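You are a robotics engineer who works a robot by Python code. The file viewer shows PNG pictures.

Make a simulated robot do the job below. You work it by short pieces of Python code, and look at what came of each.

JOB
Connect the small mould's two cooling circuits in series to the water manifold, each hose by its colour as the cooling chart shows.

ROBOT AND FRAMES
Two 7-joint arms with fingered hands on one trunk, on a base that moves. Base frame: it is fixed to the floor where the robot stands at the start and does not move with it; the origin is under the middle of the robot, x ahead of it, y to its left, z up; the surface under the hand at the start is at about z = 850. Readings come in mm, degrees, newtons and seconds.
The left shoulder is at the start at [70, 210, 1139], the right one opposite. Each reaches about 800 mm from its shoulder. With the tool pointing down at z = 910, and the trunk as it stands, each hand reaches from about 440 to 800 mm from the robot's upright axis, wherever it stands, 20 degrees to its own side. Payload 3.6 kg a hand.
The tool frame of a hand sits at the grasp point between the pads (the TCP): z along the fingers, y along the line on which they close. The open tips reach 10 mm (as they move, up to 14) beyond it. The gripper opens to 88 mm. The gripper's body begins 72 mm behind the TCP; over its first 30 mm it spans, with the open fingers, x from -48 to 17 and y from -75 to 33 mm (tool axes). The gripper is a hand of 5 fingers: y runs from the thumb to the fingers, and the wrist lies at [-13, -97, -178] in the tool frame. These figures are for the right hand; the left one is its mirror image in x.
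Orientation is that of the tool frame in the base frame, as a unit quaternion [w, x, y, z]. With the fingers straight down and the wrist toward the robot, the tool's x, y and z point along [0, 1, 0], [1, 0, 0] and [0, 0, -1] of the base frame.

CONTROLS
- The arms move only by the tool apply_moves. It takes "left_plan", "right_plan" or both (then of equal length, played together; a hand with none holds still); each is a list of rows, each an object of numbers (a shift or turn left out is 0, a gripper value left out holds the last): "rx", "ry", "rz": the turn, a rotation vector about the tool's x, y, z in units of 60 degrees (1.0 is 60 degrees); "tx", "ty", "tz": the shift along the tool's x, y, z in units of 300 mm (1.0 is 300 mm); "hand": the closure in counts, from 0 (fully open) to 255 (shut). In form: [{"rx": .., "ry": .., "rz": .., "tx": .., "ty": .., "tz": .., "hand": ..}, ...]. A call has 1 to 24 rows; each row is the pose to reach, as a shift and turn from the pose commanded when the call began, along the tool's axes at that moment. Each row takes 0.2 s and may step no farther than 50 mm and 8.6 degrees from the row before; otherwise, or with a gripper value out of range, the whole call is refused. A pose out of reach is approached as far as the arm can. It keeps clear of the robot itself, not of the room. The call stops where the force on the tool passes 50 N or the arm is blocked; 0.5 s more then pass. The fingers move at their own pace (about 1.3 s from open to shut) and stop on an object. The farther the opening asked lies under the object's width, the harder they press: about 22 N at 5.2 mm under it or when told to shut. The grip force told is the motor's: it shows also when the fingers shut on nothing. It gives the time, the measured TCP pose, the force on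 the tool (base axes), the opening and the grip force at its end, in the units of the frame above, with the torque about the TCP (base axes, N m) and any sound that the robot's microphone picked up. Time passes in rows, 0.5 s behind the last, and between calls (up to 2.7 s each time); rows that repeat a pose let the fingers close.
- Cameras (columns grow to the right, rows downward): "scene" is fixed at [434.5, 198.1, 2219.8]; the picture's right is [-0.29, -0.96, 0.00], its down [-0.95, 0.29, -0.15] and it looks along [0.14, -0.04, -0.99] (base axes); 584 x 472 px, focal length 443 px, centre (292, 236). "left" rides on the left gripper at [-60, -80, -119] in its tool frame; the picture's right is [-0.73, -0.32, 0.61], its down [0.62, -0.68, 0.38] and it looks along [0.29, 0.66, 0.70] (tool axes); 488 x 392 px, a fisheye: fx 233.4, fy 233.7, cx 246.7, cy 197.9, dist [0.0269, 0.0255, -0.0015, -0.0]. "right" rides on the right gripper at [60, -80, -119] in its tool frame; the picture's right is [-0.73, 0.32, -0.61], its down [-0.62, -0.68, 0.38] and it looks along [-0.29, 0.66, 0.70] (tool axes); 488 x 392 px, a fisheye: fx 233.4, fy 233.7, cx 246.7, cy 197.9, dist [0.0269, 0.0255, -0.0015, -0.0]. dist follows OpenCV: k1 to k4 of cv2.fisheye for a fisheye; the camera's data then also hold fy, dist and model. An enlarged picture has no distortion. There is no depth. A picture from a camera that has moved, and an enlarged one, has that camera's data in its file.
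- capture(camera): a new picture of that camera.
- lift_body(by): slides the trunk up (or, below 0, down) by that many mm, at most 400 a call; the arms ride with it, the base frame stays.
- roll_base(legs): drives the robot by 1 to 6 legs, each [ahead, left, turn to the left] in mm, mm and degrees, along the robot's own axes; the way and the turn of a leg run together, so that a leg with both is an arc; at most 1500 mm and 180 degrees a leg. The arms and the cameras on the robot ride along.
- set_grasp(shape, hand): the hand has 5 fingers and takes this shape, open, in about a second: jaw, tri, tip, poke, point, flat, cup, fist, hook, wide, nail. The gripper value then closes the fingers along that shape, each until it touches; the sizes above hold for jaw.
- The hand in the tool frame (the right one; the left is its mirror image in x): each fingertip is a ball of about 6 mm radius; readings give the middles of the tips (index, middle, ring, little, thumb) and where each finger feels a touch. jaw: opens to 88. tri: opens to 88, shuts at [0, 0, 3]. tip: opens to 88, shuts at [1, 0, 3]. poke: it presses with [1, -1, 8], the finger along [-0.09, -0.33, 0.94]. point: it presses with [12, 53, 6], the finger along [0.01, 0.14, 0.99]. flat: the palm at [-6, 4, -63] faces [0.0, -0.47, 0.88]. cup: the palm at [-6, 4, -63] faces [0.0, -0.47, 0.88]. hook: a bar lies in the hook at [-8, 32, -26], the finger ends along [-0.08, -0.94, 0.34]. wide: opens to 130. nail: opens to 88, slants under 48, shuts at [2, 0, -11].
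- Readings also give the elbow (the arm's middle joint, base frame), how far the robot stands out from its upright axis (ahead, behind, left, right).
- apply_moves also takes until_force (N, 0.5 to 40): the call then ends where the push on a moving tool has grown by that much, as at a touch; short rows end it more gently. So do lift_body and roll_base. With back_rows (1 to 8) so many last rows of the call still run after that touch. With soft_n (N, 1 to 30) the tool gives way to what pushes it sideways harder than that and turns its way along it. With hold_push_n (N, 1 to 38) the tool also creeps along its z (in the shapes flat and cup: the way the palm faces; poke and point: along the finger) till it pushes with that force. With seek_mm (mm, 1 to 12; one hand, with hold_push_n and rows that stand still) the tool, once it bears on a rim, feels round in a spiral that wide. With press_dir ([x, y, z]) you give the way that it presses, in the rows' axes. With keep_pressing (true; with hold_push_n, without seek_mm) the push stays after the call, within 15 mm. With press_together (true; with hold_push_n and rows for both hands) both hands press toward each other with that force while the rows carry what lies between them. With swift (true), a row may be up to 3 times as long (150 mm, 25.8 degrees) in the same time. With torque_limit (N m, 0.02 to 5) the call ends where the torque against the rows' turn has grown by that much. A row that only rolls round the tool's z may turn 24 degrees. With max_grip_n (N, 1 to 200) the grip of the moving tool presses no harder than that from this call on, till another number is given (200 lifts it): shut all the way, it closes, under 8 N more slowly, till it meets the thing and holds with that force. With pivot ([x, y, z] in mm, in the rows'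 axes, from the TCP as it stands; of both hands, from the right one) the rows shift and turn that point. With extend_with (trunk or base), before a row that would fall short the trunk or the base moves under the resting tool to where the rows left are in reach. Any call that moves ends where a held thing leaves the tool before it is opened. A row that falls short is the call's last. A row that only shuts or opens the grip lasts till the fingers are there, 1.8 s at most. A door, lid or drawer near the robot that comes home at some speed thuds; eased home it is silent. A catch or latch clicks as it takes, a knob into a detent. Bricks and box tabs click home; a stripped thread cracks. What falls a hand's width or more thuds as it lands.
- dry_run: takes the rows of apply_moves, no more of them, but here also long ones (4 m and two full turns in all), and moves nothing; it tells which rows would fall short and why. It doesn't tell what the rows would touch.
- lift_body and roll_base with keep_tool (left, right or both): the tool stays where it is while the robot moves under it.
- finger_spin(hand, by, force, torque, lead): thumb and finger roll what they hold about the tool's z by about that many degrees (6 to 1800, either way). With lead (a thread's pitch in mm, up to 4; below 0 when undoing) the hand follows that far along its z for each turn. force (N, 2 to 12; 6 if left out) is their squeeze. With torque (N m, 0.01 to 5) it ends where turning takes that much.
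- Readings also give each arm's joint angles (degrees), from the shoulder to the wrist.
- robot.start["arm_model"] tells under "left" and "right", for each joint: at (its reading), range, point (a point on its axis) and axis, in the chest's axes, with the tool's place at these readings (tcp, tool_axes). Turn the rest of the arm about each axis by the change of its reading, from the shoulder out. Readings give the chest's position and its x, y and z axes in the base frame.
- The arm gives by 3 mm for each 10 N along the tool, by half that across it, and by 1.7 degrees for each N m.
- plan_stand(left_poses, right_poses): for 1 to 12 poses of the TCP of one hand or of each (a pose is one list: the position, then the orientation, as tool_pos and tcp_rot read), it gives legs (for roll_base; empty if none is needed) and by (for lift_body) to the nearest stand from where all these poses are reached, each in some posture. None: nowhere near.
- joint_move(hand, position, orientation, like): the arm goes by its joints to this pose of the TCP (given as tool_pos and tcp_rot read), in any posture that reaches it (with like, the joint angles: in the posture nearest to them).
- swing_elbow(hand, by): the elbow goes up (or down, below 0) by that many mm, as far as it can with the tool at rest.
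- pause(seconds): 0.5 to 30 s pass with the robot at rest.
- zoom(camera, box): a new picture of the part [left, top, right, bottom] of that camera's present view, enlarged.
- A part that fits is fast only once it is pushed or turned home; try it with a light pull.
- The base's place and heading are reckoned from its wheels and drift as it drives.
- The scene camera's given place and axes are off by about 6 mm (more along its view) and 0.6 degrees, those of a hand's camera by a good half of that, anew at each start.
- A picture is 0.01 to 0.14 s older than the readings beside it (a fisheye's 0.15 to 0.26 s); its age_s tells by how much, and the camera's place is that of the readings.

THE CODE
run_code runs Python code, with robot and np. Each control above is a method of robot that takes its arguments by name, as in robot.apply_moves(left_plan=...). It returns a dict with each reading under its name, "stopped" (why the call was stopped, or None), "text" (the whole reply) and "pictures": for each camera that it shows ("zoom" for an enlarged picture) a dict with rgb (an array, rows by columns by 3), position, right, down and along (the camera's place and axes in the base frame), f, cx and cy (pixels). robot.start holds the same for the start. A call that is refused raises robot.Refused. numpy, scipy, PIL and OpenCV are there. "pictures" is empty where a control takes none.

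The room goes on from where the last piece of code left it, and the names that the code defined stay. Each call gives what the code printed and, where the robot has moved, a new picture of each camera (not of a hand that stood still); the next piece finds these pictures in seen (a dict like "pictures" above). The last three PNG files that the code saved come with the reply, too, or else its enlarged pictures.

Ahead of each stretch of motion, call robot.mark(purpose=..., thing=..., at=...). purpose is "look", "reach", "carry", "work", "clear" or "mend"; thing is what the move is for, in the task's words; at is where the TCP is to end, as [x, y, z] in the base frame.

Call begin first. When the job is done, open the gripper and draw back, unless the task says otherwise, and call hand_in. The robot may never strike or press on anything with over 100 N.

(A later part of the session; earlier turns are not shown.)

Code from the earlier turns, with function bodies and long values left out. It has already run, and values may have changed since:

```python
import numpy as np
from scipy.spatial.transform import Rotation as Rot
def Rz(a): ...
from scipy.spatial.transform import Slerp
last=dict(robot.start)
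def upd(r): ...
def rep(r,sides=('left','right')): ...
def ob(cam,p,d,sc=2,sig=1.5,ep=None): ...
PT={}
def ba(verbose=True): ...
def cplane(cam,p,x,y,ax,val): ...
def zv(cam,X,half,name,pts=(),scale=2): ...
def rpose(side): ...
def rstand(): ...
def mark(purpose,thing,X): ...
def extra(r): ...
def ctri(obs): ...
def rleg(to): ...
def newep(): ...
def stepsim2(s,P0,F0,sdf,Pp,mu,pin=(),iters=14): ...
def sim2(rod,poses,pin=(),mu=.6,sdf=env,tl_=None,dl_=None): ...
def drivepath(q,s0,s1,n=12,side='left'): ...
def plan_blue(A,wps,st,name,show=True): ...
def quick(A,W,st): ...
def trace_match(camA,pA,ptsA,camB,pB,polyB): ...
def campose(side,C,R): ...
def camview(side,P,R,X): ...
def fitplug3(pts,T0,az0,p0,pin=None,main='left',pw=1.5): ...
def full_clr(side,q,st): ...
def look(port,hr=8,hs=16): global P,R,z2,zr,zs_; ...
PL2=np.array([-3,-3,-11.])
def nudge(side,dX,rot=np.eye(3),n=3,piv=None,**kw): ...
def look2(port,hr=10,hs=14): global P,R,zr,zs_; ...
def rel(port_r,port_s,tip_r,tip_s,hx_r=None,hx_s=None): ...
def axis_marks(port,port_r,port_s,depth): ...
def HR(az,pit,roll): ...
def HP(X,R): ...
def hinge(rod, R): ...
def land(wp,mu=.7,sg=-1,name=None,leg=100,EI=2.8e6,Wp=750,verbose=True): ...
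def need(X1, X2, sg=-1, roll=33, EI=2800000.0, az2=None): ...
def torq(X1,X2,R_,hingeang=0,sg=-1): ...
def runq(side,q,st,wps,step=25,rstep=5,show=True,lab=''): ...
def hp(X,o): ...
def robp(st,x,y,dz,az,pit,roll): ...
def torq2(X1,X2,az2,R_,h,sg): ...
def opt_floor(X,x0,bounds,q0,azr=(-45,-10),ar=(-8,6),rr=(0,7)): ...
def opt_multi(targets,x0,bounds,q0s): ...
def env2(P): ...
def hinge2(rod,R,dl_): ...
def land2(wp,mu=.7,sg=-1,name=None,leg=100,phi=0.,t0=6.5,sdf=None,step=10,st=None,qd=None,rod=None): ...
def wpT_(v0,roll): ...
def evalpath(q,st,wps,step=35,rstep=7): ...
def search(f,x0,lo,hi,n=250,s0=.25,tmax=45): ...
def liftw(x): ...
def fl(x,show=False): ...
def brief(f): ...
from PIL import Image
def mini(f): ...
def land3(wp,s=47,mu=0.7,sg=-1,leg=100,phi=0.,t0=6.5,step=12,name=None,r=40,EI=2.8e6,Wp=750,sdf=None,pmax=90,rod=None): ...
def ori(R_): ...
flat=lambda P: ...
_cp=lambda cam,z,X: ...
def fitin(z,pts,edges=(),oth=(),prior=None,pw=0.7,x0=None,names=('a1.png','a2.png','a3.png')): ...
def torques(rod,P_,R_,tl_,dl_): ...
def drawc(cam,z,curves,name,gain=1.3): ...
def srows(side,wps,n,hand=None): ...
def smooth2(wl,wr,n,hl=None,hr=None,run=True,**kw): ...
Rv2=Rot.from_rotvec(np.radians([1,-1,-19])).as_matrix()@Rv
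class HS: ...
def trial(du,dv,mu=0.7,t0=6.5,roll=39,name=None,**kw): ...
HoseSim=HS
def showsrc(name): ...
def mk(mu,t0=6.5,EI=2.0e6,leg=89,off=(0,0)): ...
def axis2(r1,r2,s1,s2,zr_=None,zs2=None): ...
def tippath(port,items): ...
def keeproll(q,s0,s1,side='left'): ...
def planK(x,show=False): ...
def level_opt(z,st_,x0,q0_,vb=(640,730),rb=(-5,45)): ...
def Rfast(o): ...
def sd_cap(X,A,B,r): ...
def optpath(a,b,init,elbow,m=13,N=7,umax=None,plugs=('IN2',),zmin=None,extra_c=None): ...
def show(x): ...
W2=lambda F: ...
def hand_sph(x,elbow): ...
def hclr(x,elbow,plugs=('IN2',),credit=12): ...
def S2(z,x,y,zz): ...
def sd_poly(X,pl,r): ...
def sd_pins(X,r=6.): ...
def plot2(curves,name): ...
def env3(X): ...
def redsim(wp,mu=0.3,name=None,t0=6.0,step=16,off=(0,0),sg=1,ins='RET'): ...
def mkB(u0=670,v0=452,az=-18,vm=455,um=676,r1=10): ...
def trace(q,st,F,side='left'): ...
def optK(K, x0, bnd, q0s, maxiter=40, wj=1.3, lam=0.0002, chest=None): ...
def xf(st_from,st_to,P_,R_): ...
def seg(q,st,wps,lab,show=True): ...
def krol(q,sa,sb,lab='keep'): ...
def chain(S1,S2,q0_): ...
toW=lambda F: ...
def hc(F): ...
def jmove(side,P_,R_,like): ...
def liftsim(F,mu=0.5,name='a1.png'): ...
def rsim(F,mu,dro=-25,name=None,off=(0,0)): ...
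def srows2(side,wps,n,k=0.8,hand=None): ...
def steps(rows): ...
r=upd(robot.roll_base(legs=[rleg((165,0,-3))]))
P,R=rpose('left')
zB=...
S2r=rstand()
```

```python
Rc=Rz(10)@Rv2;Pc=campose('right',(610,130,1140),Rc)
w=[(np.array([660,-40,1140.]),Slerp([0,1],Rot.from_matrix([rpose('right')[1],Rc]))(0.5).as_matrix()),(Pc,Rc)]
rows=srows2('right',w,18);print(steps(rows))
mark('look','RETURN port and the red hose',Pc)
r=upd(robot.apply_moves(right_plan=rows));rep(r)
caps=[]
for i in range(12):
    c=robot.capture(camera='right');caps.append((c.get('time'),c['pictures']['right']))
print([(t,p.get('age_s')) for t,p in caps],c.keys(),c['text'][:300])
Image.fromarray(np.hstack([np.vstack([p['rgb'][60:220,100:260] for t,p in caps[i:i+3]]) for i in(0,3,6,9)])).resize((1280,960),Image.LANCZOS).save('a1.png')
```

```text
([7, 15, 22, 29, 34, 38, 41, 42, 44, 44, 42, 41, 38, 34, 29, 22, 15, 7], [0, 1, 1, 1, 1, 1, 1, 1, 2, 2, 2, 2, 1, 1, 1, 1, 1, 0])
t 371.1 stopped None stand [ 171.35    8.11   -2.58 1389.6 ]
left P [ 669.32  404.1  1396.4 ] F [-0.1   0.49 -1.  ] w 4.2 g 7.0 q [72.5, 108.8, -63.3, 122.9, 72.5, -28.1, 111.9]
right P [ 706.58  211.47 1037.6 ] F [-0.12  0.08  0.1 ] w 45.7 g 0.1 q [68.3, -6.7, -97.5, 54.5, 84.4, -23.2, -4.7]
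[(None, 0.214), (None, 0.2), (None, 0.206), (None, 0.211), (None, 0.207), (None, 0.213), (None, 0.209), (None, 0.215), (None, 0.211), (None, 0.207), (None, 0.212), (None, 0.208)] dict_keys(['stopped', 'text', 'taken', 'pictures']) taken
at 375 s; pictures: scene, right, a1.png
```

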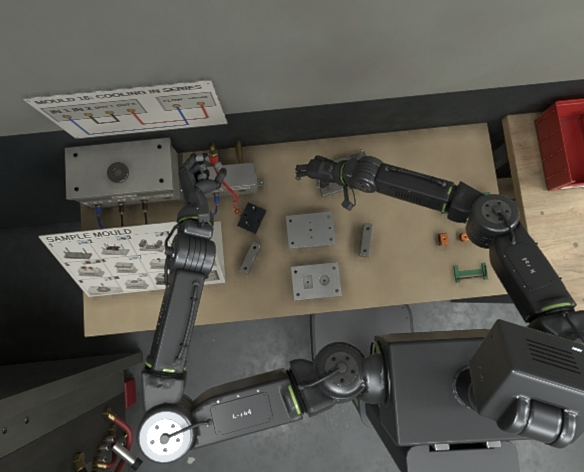

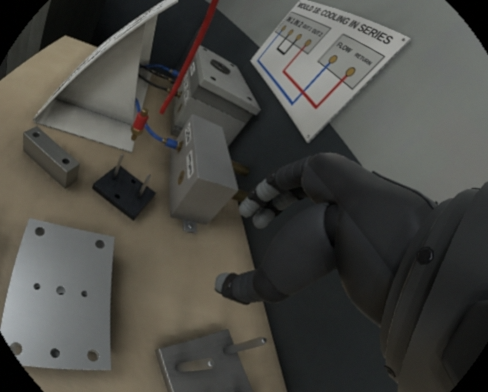

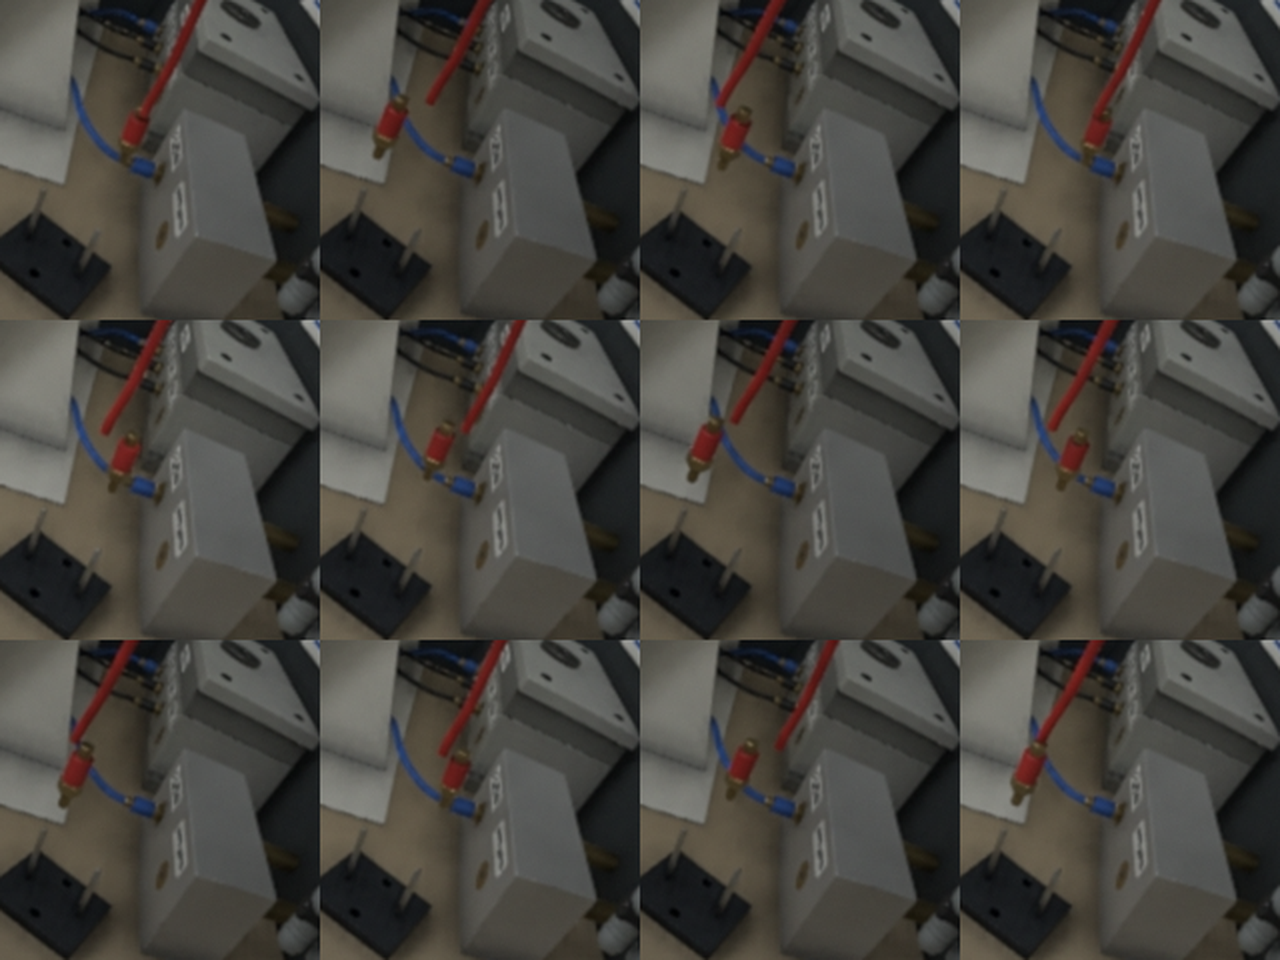

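```python
r=upd(robot.pause(seconds=10))
caps=[robot.capture(camera='right')['pictures']['right'] for i in range(6)]
Image.fromarray(np.hstack([np.vstack([p['rgb'][60:220,100:260] for p in caps[i:i+2]]) for i in(0,2,4)])).resize((1200,800),Image.LANCZOS).save('a1.png')
zs_=zv('scene',np.array([660,410,960.]),30,'a2.png');zr=zv('right',np.array([660,420,930.]),50,'a3.png',pts=['RET','bp1','bp2','OUT2','mtr','bolt'])
```

```text
a3.png RET 859 818
a3.png bp1 599 793
a3.png bp2 347 618
a3.png OUT2 827 273
at 392 s; pictures: scene, a1.png, a2.png, a3.png
```

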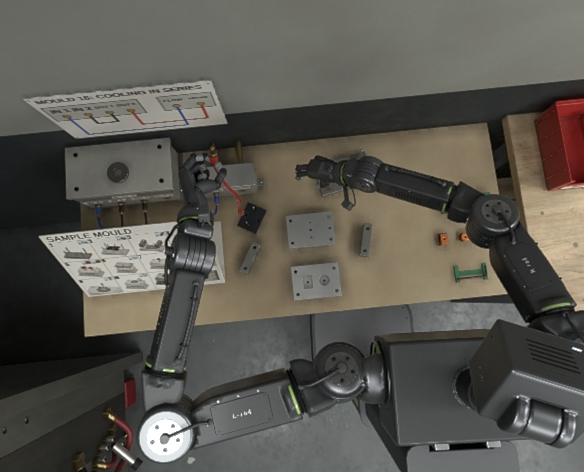

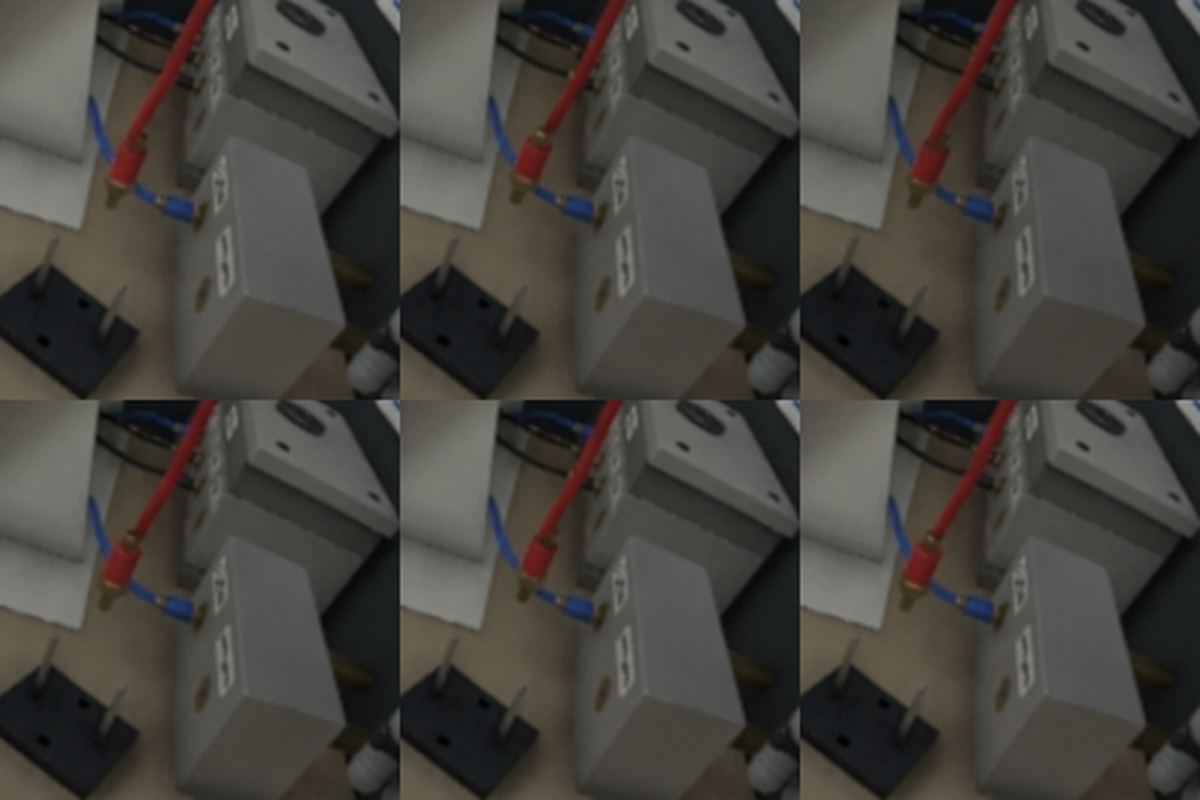

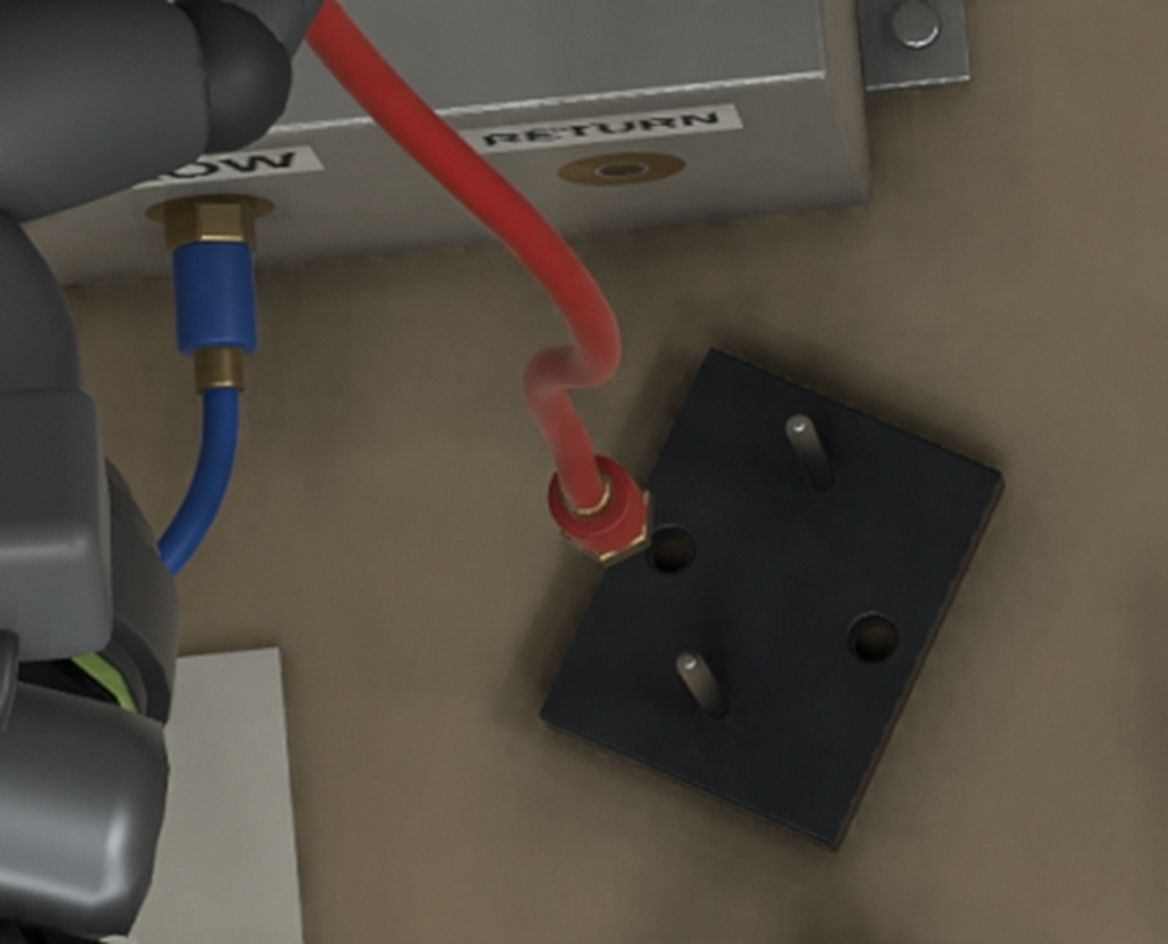

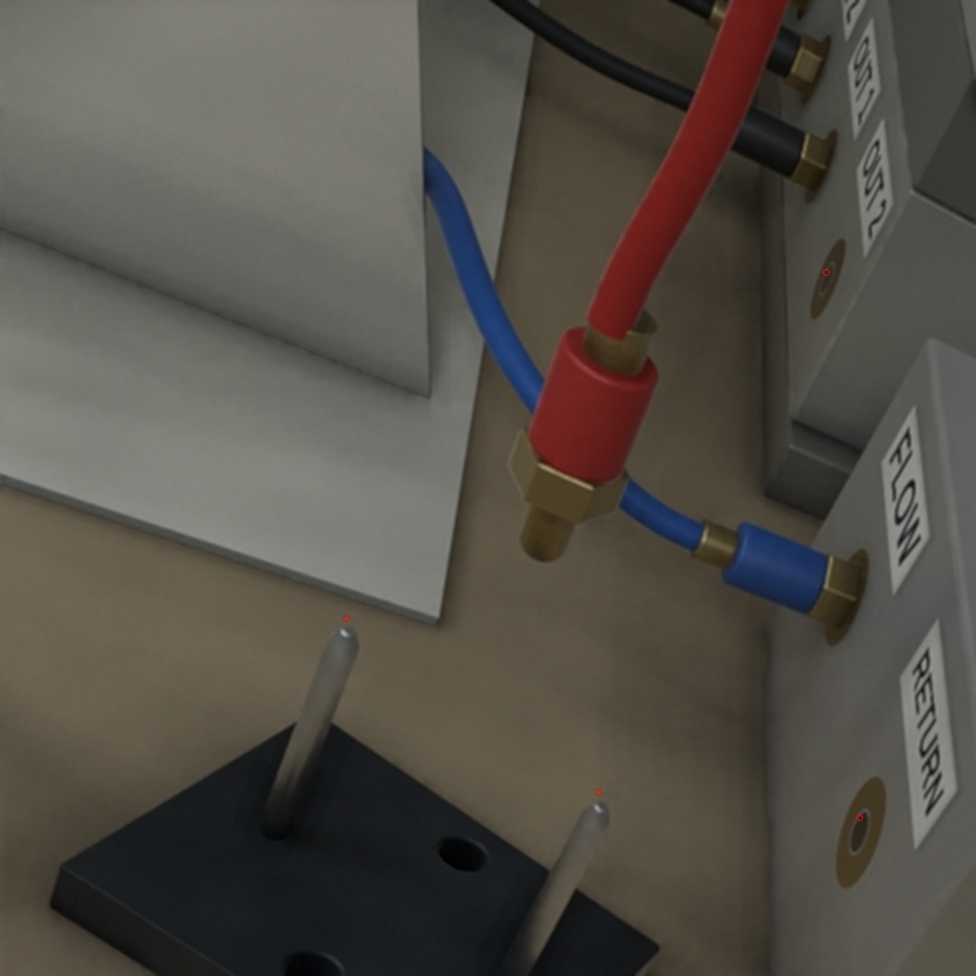

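```python
ob('right',zr,dict(RET=(860,832),OUT2=(827,279),bp1=(598,812),bp2=(345,638)));ba(verbose=False);S2r=rstand();print(S2r)
P,R=rpose('left');print(P+R@PL2,np.round(ori(R)))
print(ctri([('right',zr,543,548),('scene',zs_,614,535)]),S2(zs_,614,535,950),cplane('right',zr,543/2,548/2,2,950).round(1))
print([S2(zs_,x,y,861) for x,y in[(712,349),(1002,473),(836,851),(541,713)]],S2(zs_,280,648,853))
h=HoseSim(leg=146,mu=0.5,t0=6.0,sdf=env3,sg=1);h.start(*hp(P+R@PL2,(-27,66,17-25)));print(h.Pp[-1].round());drawc('scene',zs_,[h.Pp],'a1.png')
```

```text
[ 169.55    3.67   -2.88 1389.6 ]
[ 661.25  401.73 1403.27] [-27.  69.  17.]
(array([653.84, 408.09, 938.51]), array([1.6, 1.6])) [649.8 406.9 950. ] [652.9 393.  950. ]
[array([703.7, 393.3, 861. ]), array([672.8, 338.3, 861. ]), array([600.8, 377.9, 861. ]), array([634.1, 433.3, 861. ])] [654.  484.7 853. ]
[652. 421. 945.]
at 392 s; pictures: a1.png
```

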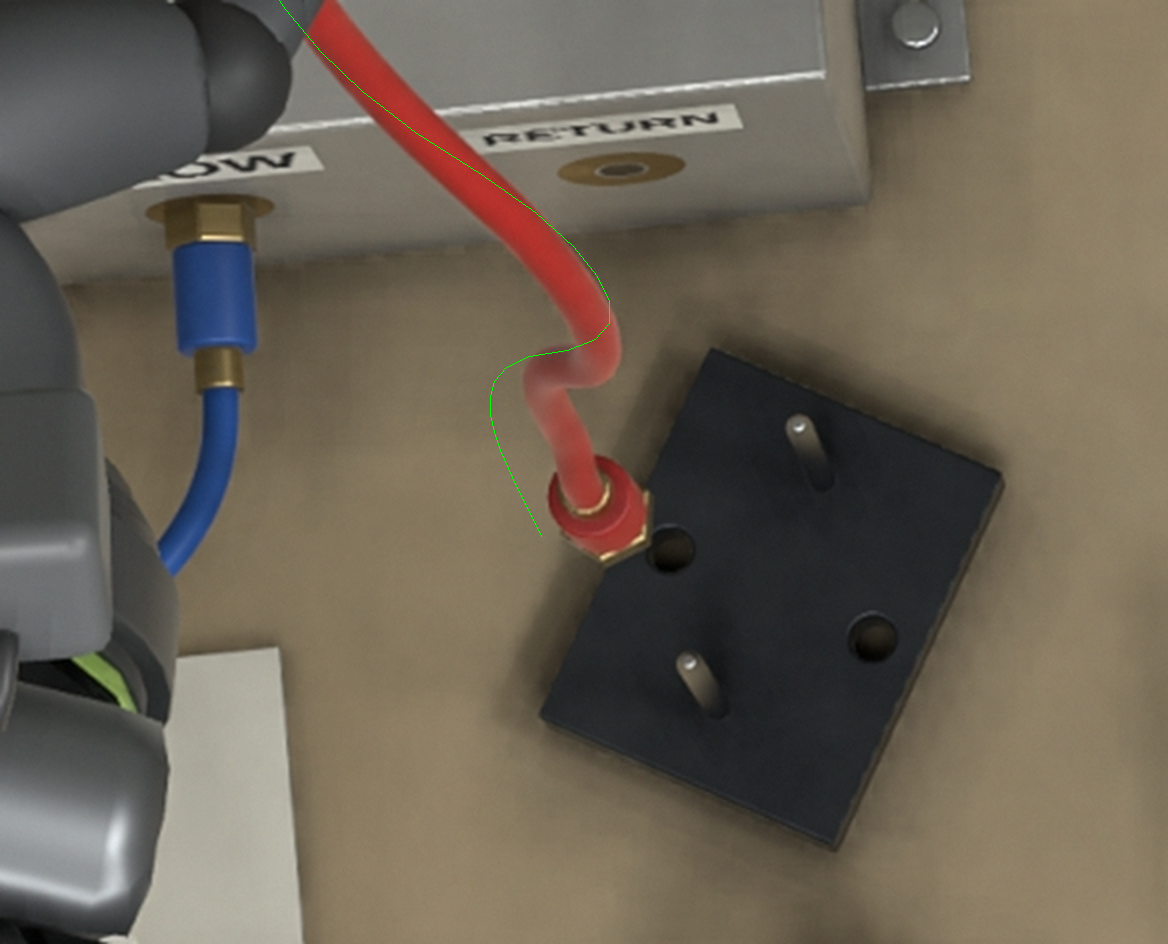

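```python
F1=[(656,425,1385,-27,68,17),(653,441,1345,-27,68,17),(652,444,1310,-27,67,17),(658,448,1275,-27,63,18),(672,453,1225,-26,56,20)]
q=seg(np.array(last['left_joint angles'],float),S2r,W2(F1),'land')
rows=srows2('left',W2(F1),20,0.8);print(steps(rows));t=robot.dry_run(left_plan=rows)['text'].split('\n')[0];print(t)
if 'every row is in reach' in t:
    mark('carry','red hose to RETURN',hp((700,404.7,900),(0,-4,38))[0])
    r=upd(robot.apply_moves(left_plan=rows));rep(r,('left',));P,R=rpose('left');print(P+R@PL2,ori(R),extra(r))
    zl=zv('left',P+R@(PL2+[-22,0,0]),62,'a1.png')
    zs_=zv('scene',np.array([630,440,880.]),40,'a2.png');zr=zv('right',np.array([630,450,930.]),75,'a3.png')
```

```text
land     jm 24 card 80 mould 210 err 0.0 q [61, 102, -80, 109, 73, -14, 97] elb [ 233.  519. 1412.]
([2, 5, 7, 8, 10, 12, 13, 14, 14, 14, 14, 14, 14, 12, 12, 10, 8, 7, 4, 2], [0, 0, 0, 0, 0, 0, 0, 0, 0, 0, 1, 2, 2, 2, 2, 1, 1, 1, 1, 0])
every row is in reach
t 396.7 stopped None stand [ 171.53    8.24   -2.58 1389.6 ]
left P [ 679.27  454.57 1216.5 ] F [-0.39 -0.59 -0.5 ] w 4.2 g 7.1 q [60.7, 102.8, -79.3, 109.8, 71.7, -13.9, 99.0]
[ 673.29  451.58 1225.35] (np.float64(-26.05769055109568), np.float64(55.97638611794566), np.float64(19.63216615332652)) ['left_touch: [[-3.3, 3.5, -10.8], -, -, -, [-2.2, -6.2, -11.0]]', "left joints allow a turn about the tool's z of: [110.0, -80.0]"]
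at 397 s; pictures: scene, left, a1.png, a2.png, a3.png
```

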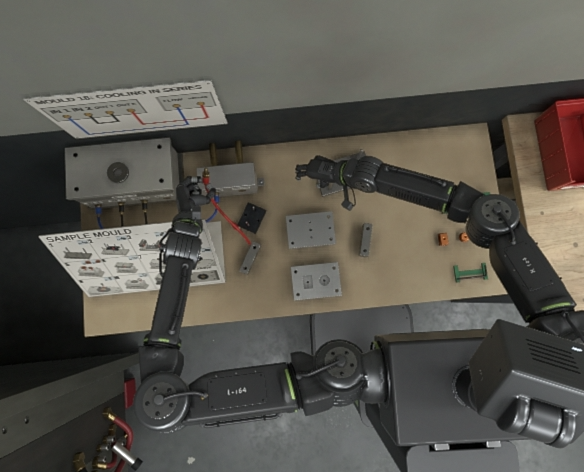

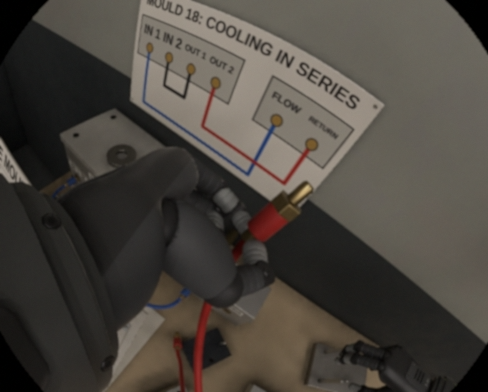

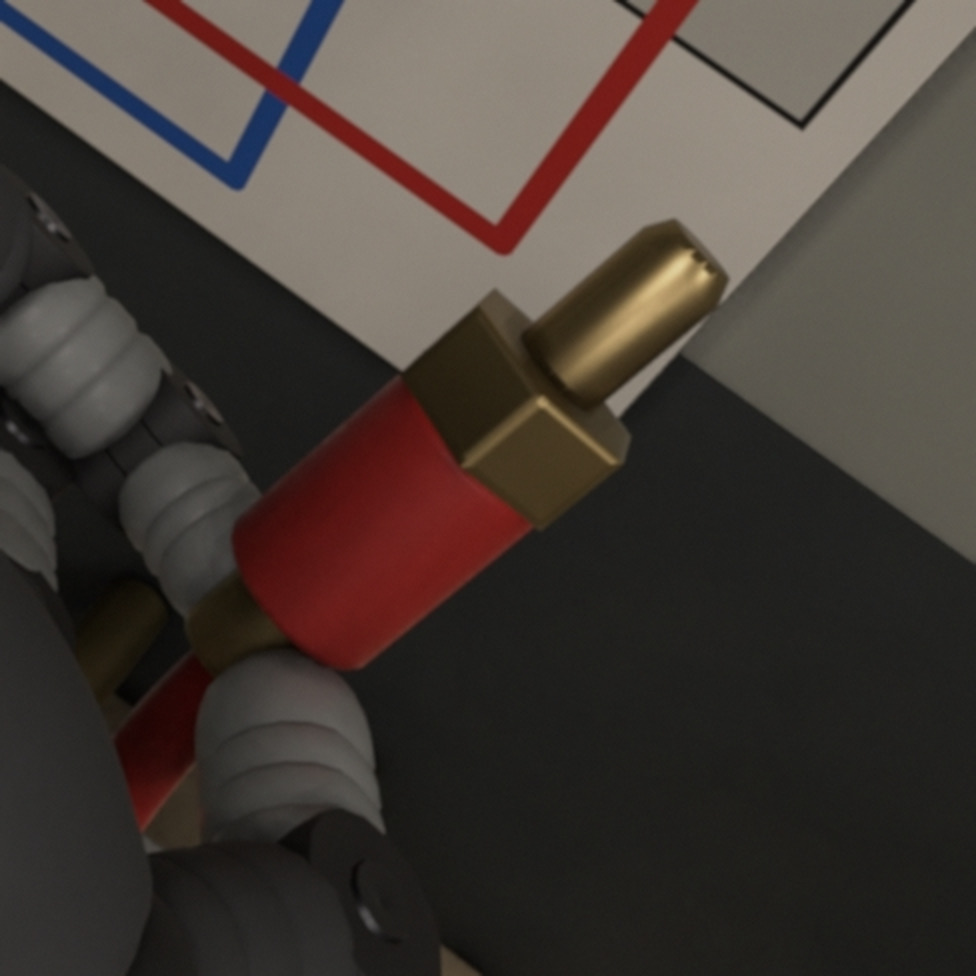

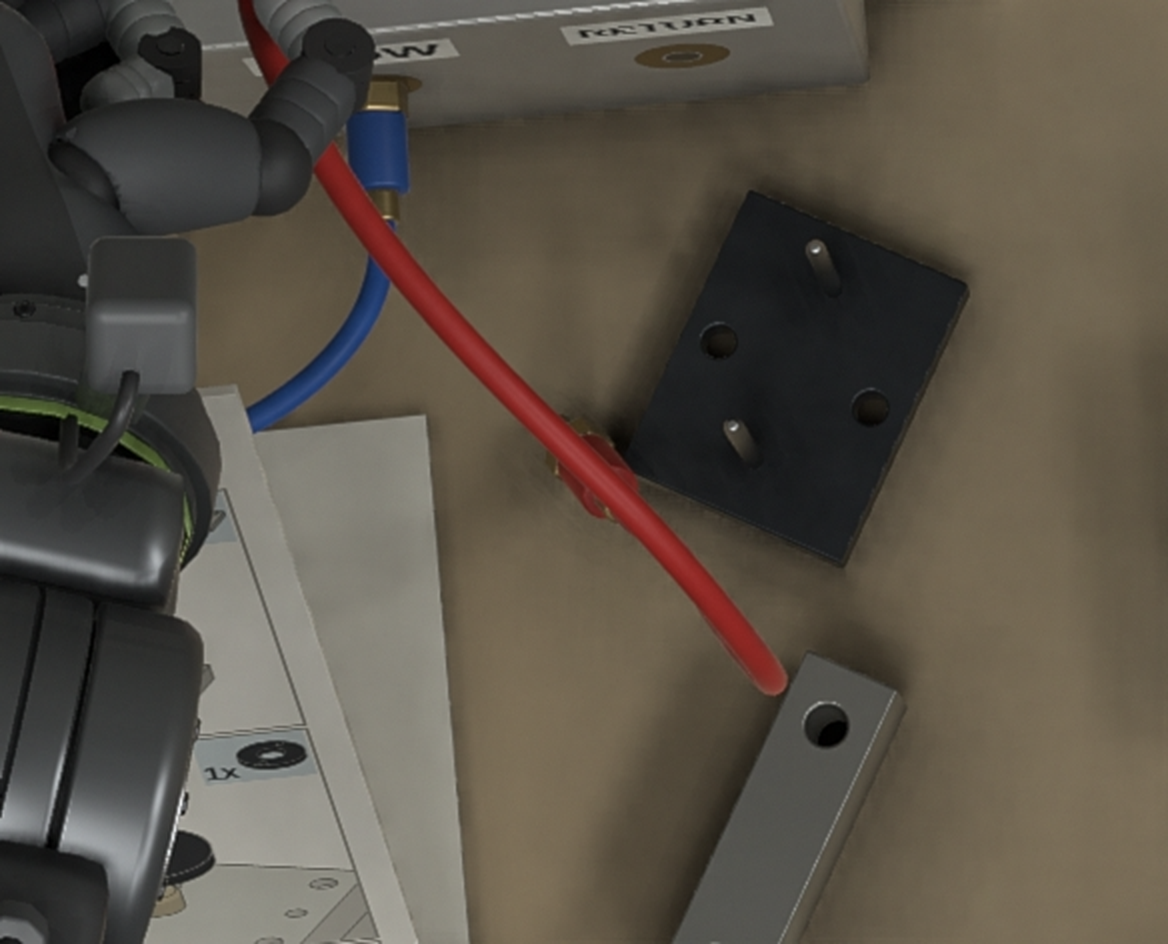

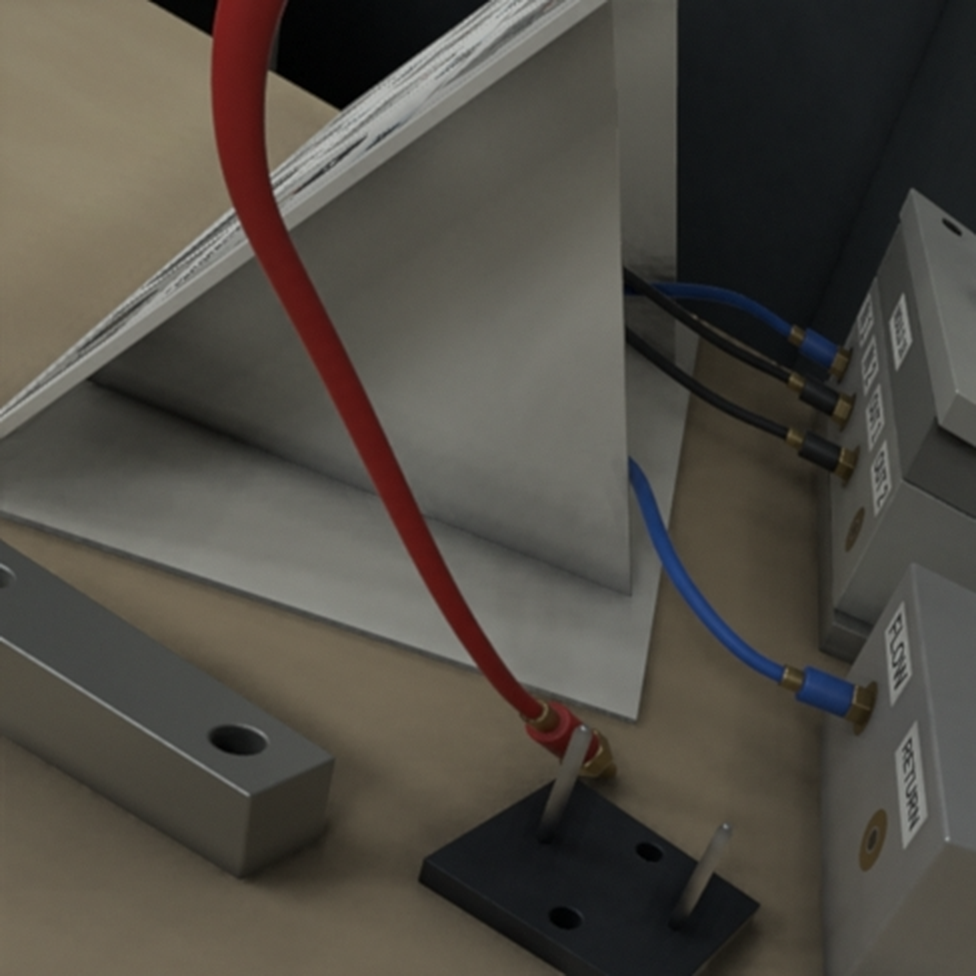

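```python
import copy
print(ctri([('right',zr,541,716),('scene',zs_,612,508)]))
def toHere(mu,dro,off):
    h=HoseSim(leg=146,mu=mu,t0=6.0,sdf=env3,sg=1);F=np.array(F1[1:],float);F[:,5]+=dro;F[:2,:2]+=off;F[:,4]-=2
    h.start(*hp(F[0,:3],F[0,3:]));h.run(toW(F[1:]),step=14);[h.step(h.P,h.R) for _ in range(2)];print(mu,dro,h.Pp[-1].round(),h.Pp[-2].round(),h.Pp[len(h.Pp)//2].round());return h
hs=[toHere(1.0,-25,(0,-13)),toHere(1.0,-45,(3,-13)),toHere(1.0,-5,(0,-13))]
drawc('scene',zs_,[h.Pp for h in hs],'a2.png');drawc('right',zr,[h.Pp for h in hs],'a3.png')
```

```text
(array([620.24, 434.78, 881.69]), array([1.06, 1.06]))
1.0 -25 [647. 467. 855.] [615. 470. 894.] [ 535.  432. 1065.]
1.0 -45 [640. 469. 855.] [609. 461. 894.] [ 552.  393. 1064.]
1.0 -5 [654. 461. 856.] [625. 472. 895.] [ 533.  464. 1065.]
at 397 s; pictures: a2.png, a3.png
```

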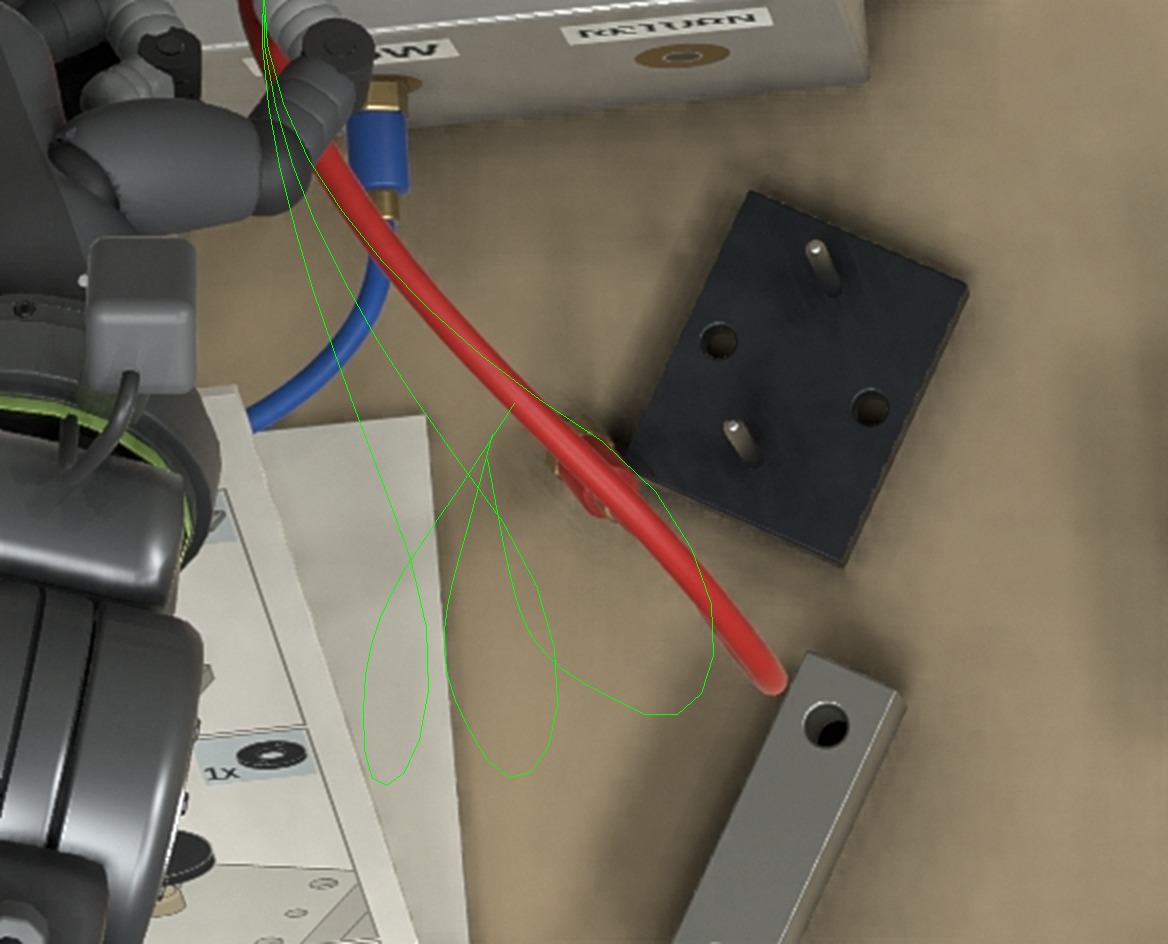

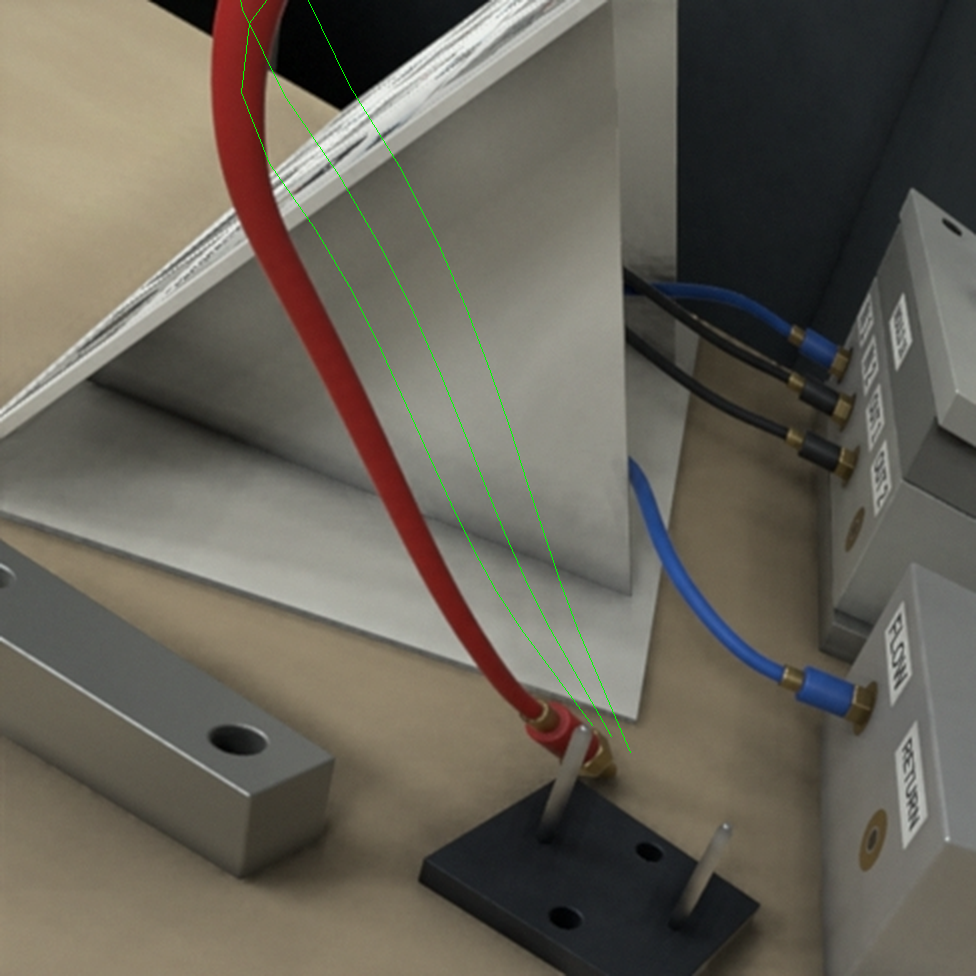

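```python
h0=toHere(1.3,-48,(8,-34));drawc('scene',zs_,[h0.Pp],'a1.png')
def cont(h0,F,dro,name=None,mu=None):
    h=copy.deepcopy(h0);h.out=h.out[-1:];F=np.array(F,float);F[:,5]+=dro
    if mu:h.mu=mu
    h.run(toW(F),step=16);[h.step(h.P,h.R) for _ in range(3)];a=h.rp()
    h.insert(PT['RET']);[h.step(h.P,h.R,True) for _ in range(3)];e=h.Pp[-1]-h.Pp[-2]
    i=np.argmin(np.abs(h.Pp[:len(h.Pp)//2,0]-631));print(a,'| after',h.Pp[-2].round(),round(np.degrees(np.arctan2(e[1],e[0]))),'at bp2 v',h.Pp[i].round())
    if name:plot2(h.out[::3]+[h.out[-1]],name)
    return h
tail=[(684,420,968,-20,2,30),(682,406,928,-12,-3,38),(681,404.7,903,0,-2,40)]
G1=[(697,458,1130,-26,37,22),(700,450,1045,-22,17,25)]+tail
G2=[(690,480,1170,-36,46,30),(700,492,1110,-36,32,34),(700,478,1040,-32,15,34),(686,430,970,-28,2,34),(682,408,928,-16,-3,38),(681,404.7,903,0,-2,40)]
hc([F1[-1]]+G2)
cont(h0,G1,-48,'a2.png');cont(h0,G2,-48,'a3.png');
```

```text
1.3 -48 [648. 435. 852.] [616. 447. 889.] [ 557.  403. 1057.]
   clr 63/71/136 59/51/104 55/38/70 15/30/33 12/45/12 18/51/-4
tilt 14 (az -3 pit -13) phi -11 yaw -5 free barb [617. 449. 857.] az -39 | after [621. 446. 855.] -37 at bp2 v [630. 404. 896.]
tilt 12 (az -4 pit -11) phi -8 yaw -5 free barb [611. 452. 857.] az -37 | after [612. 448. 854.] -34 at bp2 v [630. 404. 896.]
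at 397 s; pictures: a1.png, a2.png, a3.png
```

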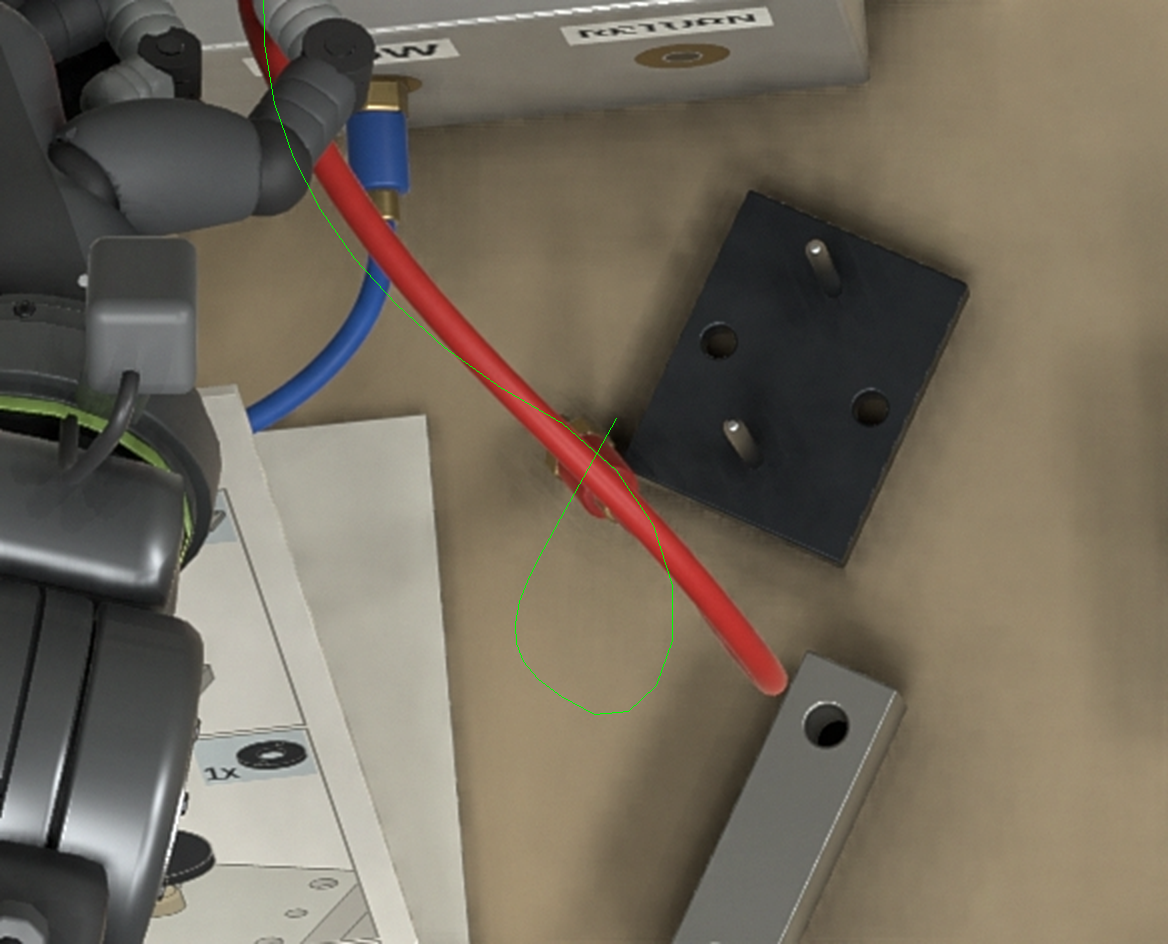

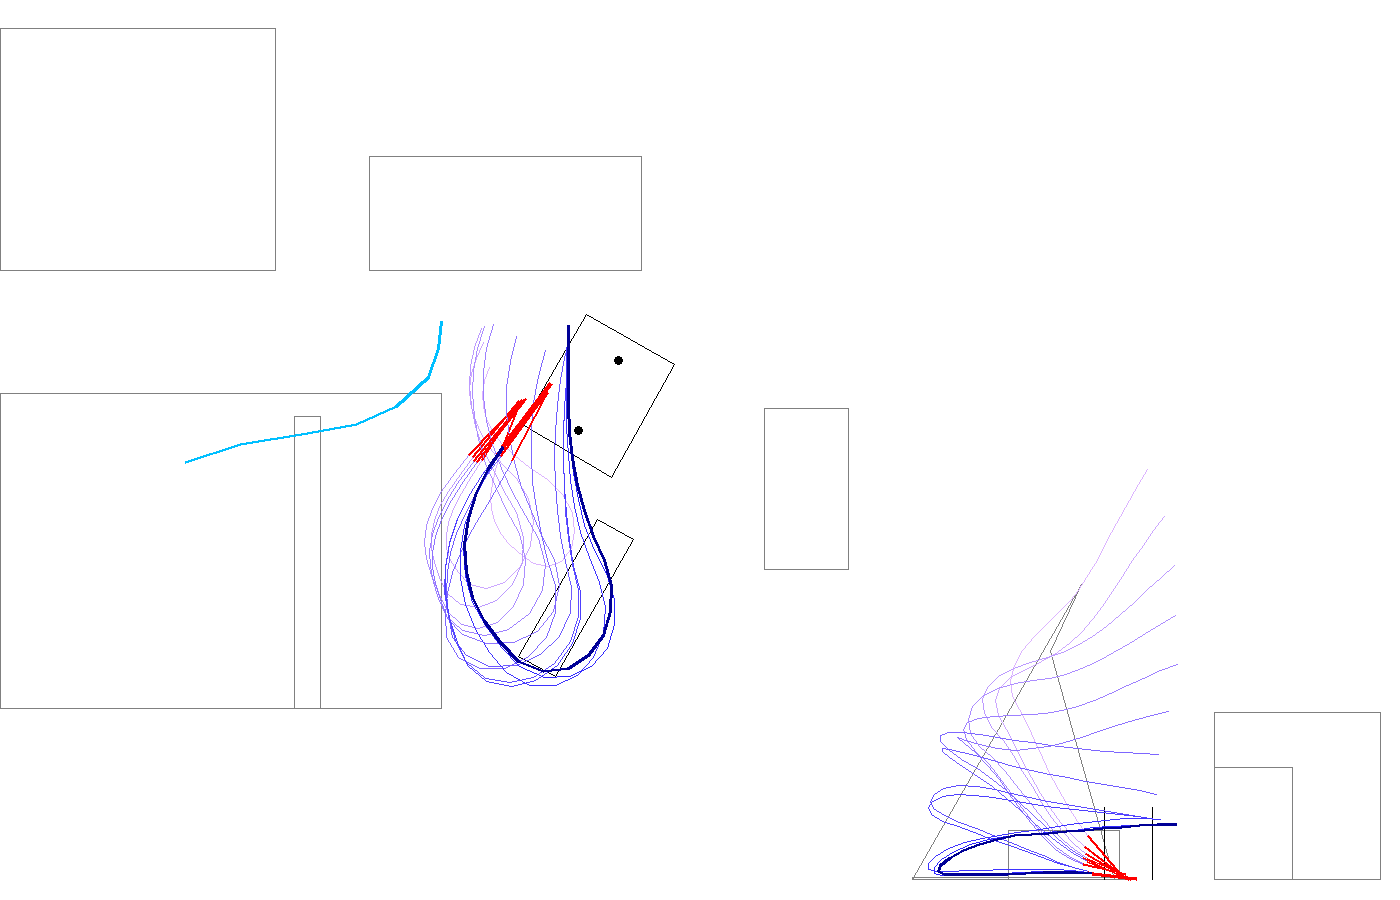

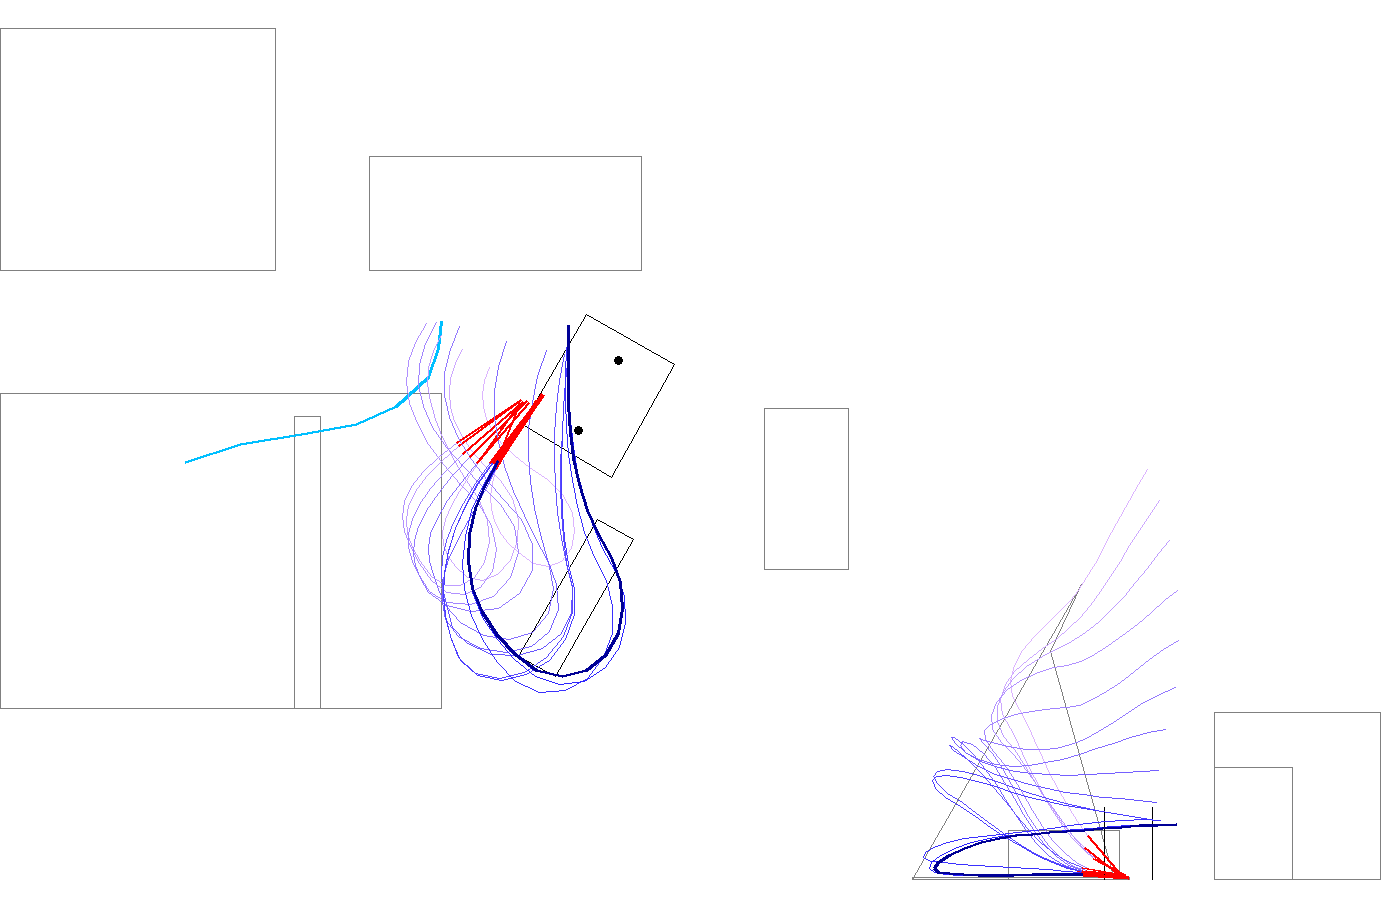

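```python
F2=[(688,468,1170,-31,46,25),(699,478,1110,-32,33,28)]
q=seg(np.array(last['left_joint angles'],float),S2r,W2(F2),'fold')
q=seg(q,S2r,W2([(700,468,1040,-28,15,28),(686,428,970,-24,2,30),(682,408,928,-14,-3,37),(681,404.7,903,0,-2,40)]),'ret')
rows=srows2('left',W2(F2),11,0.7);print(steps(rows));t=robot.dry_run(left_plan=rows)['text'].split('\n')[0];print(t)
if 'every row is in reach' in t:
    r=upd(robot.apply_moves(left_plan=rows));rep(r,('left',));P,R=rpose('left');print(P+R@PL2,ori(R),extra(r))
    zl=zv('left',P+R@(PL2+[-22,0,0]),62,'a1.png')
    zs_=zv('scene',np.array([600,440,880.]),45,'a2.png');zr=zv('right',np.array([610,450,930.]),80,'a3.png')
```

```text
fold     jm 42 card 37 mould 98 err 0.0 q [52, 83, -71, 81, 102, -39, 53] elb [ 321.  509. 1356.]
  ret      jm 18 card -1 mould 68 err 0.0 q [48, 50, -78, 50, 86, -60, 90] elb [ 426.  420. 1249.]
([4, 8, 11, 13, 15, 16, 16, 14, 12, 9, 4], [1, 2, 3, 3, 3, 3, 3, 3, 3, 2, 1])
every row is in reach
t 399.3 stopped None stand [ 172.57    8.65   -2.58 1389.9 ]
left P [ 700.5   479.83 1098.1 ] F [-0.41  0.02  0.  ] w 4.2 g 6.8 q [58.3, 83.7, -77.9, 81.5, 103.8, -37.7, 52.5]
[ 699.52  476.6  1109.04] (np.float64(-31.714150617228984), np.float64(33.24250084983708), np.float64(28.17247767589498)) ['left_touch: [[-2.6, 2.3, -10.7], -, -, -, [-1.6, -5.4, -11.6]]', "left joints allow a turn about the tool's z of: [10.0, -60.0]"]
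at 399 s; pictures: scene, left, a1.png, a2.png, a3.png
```

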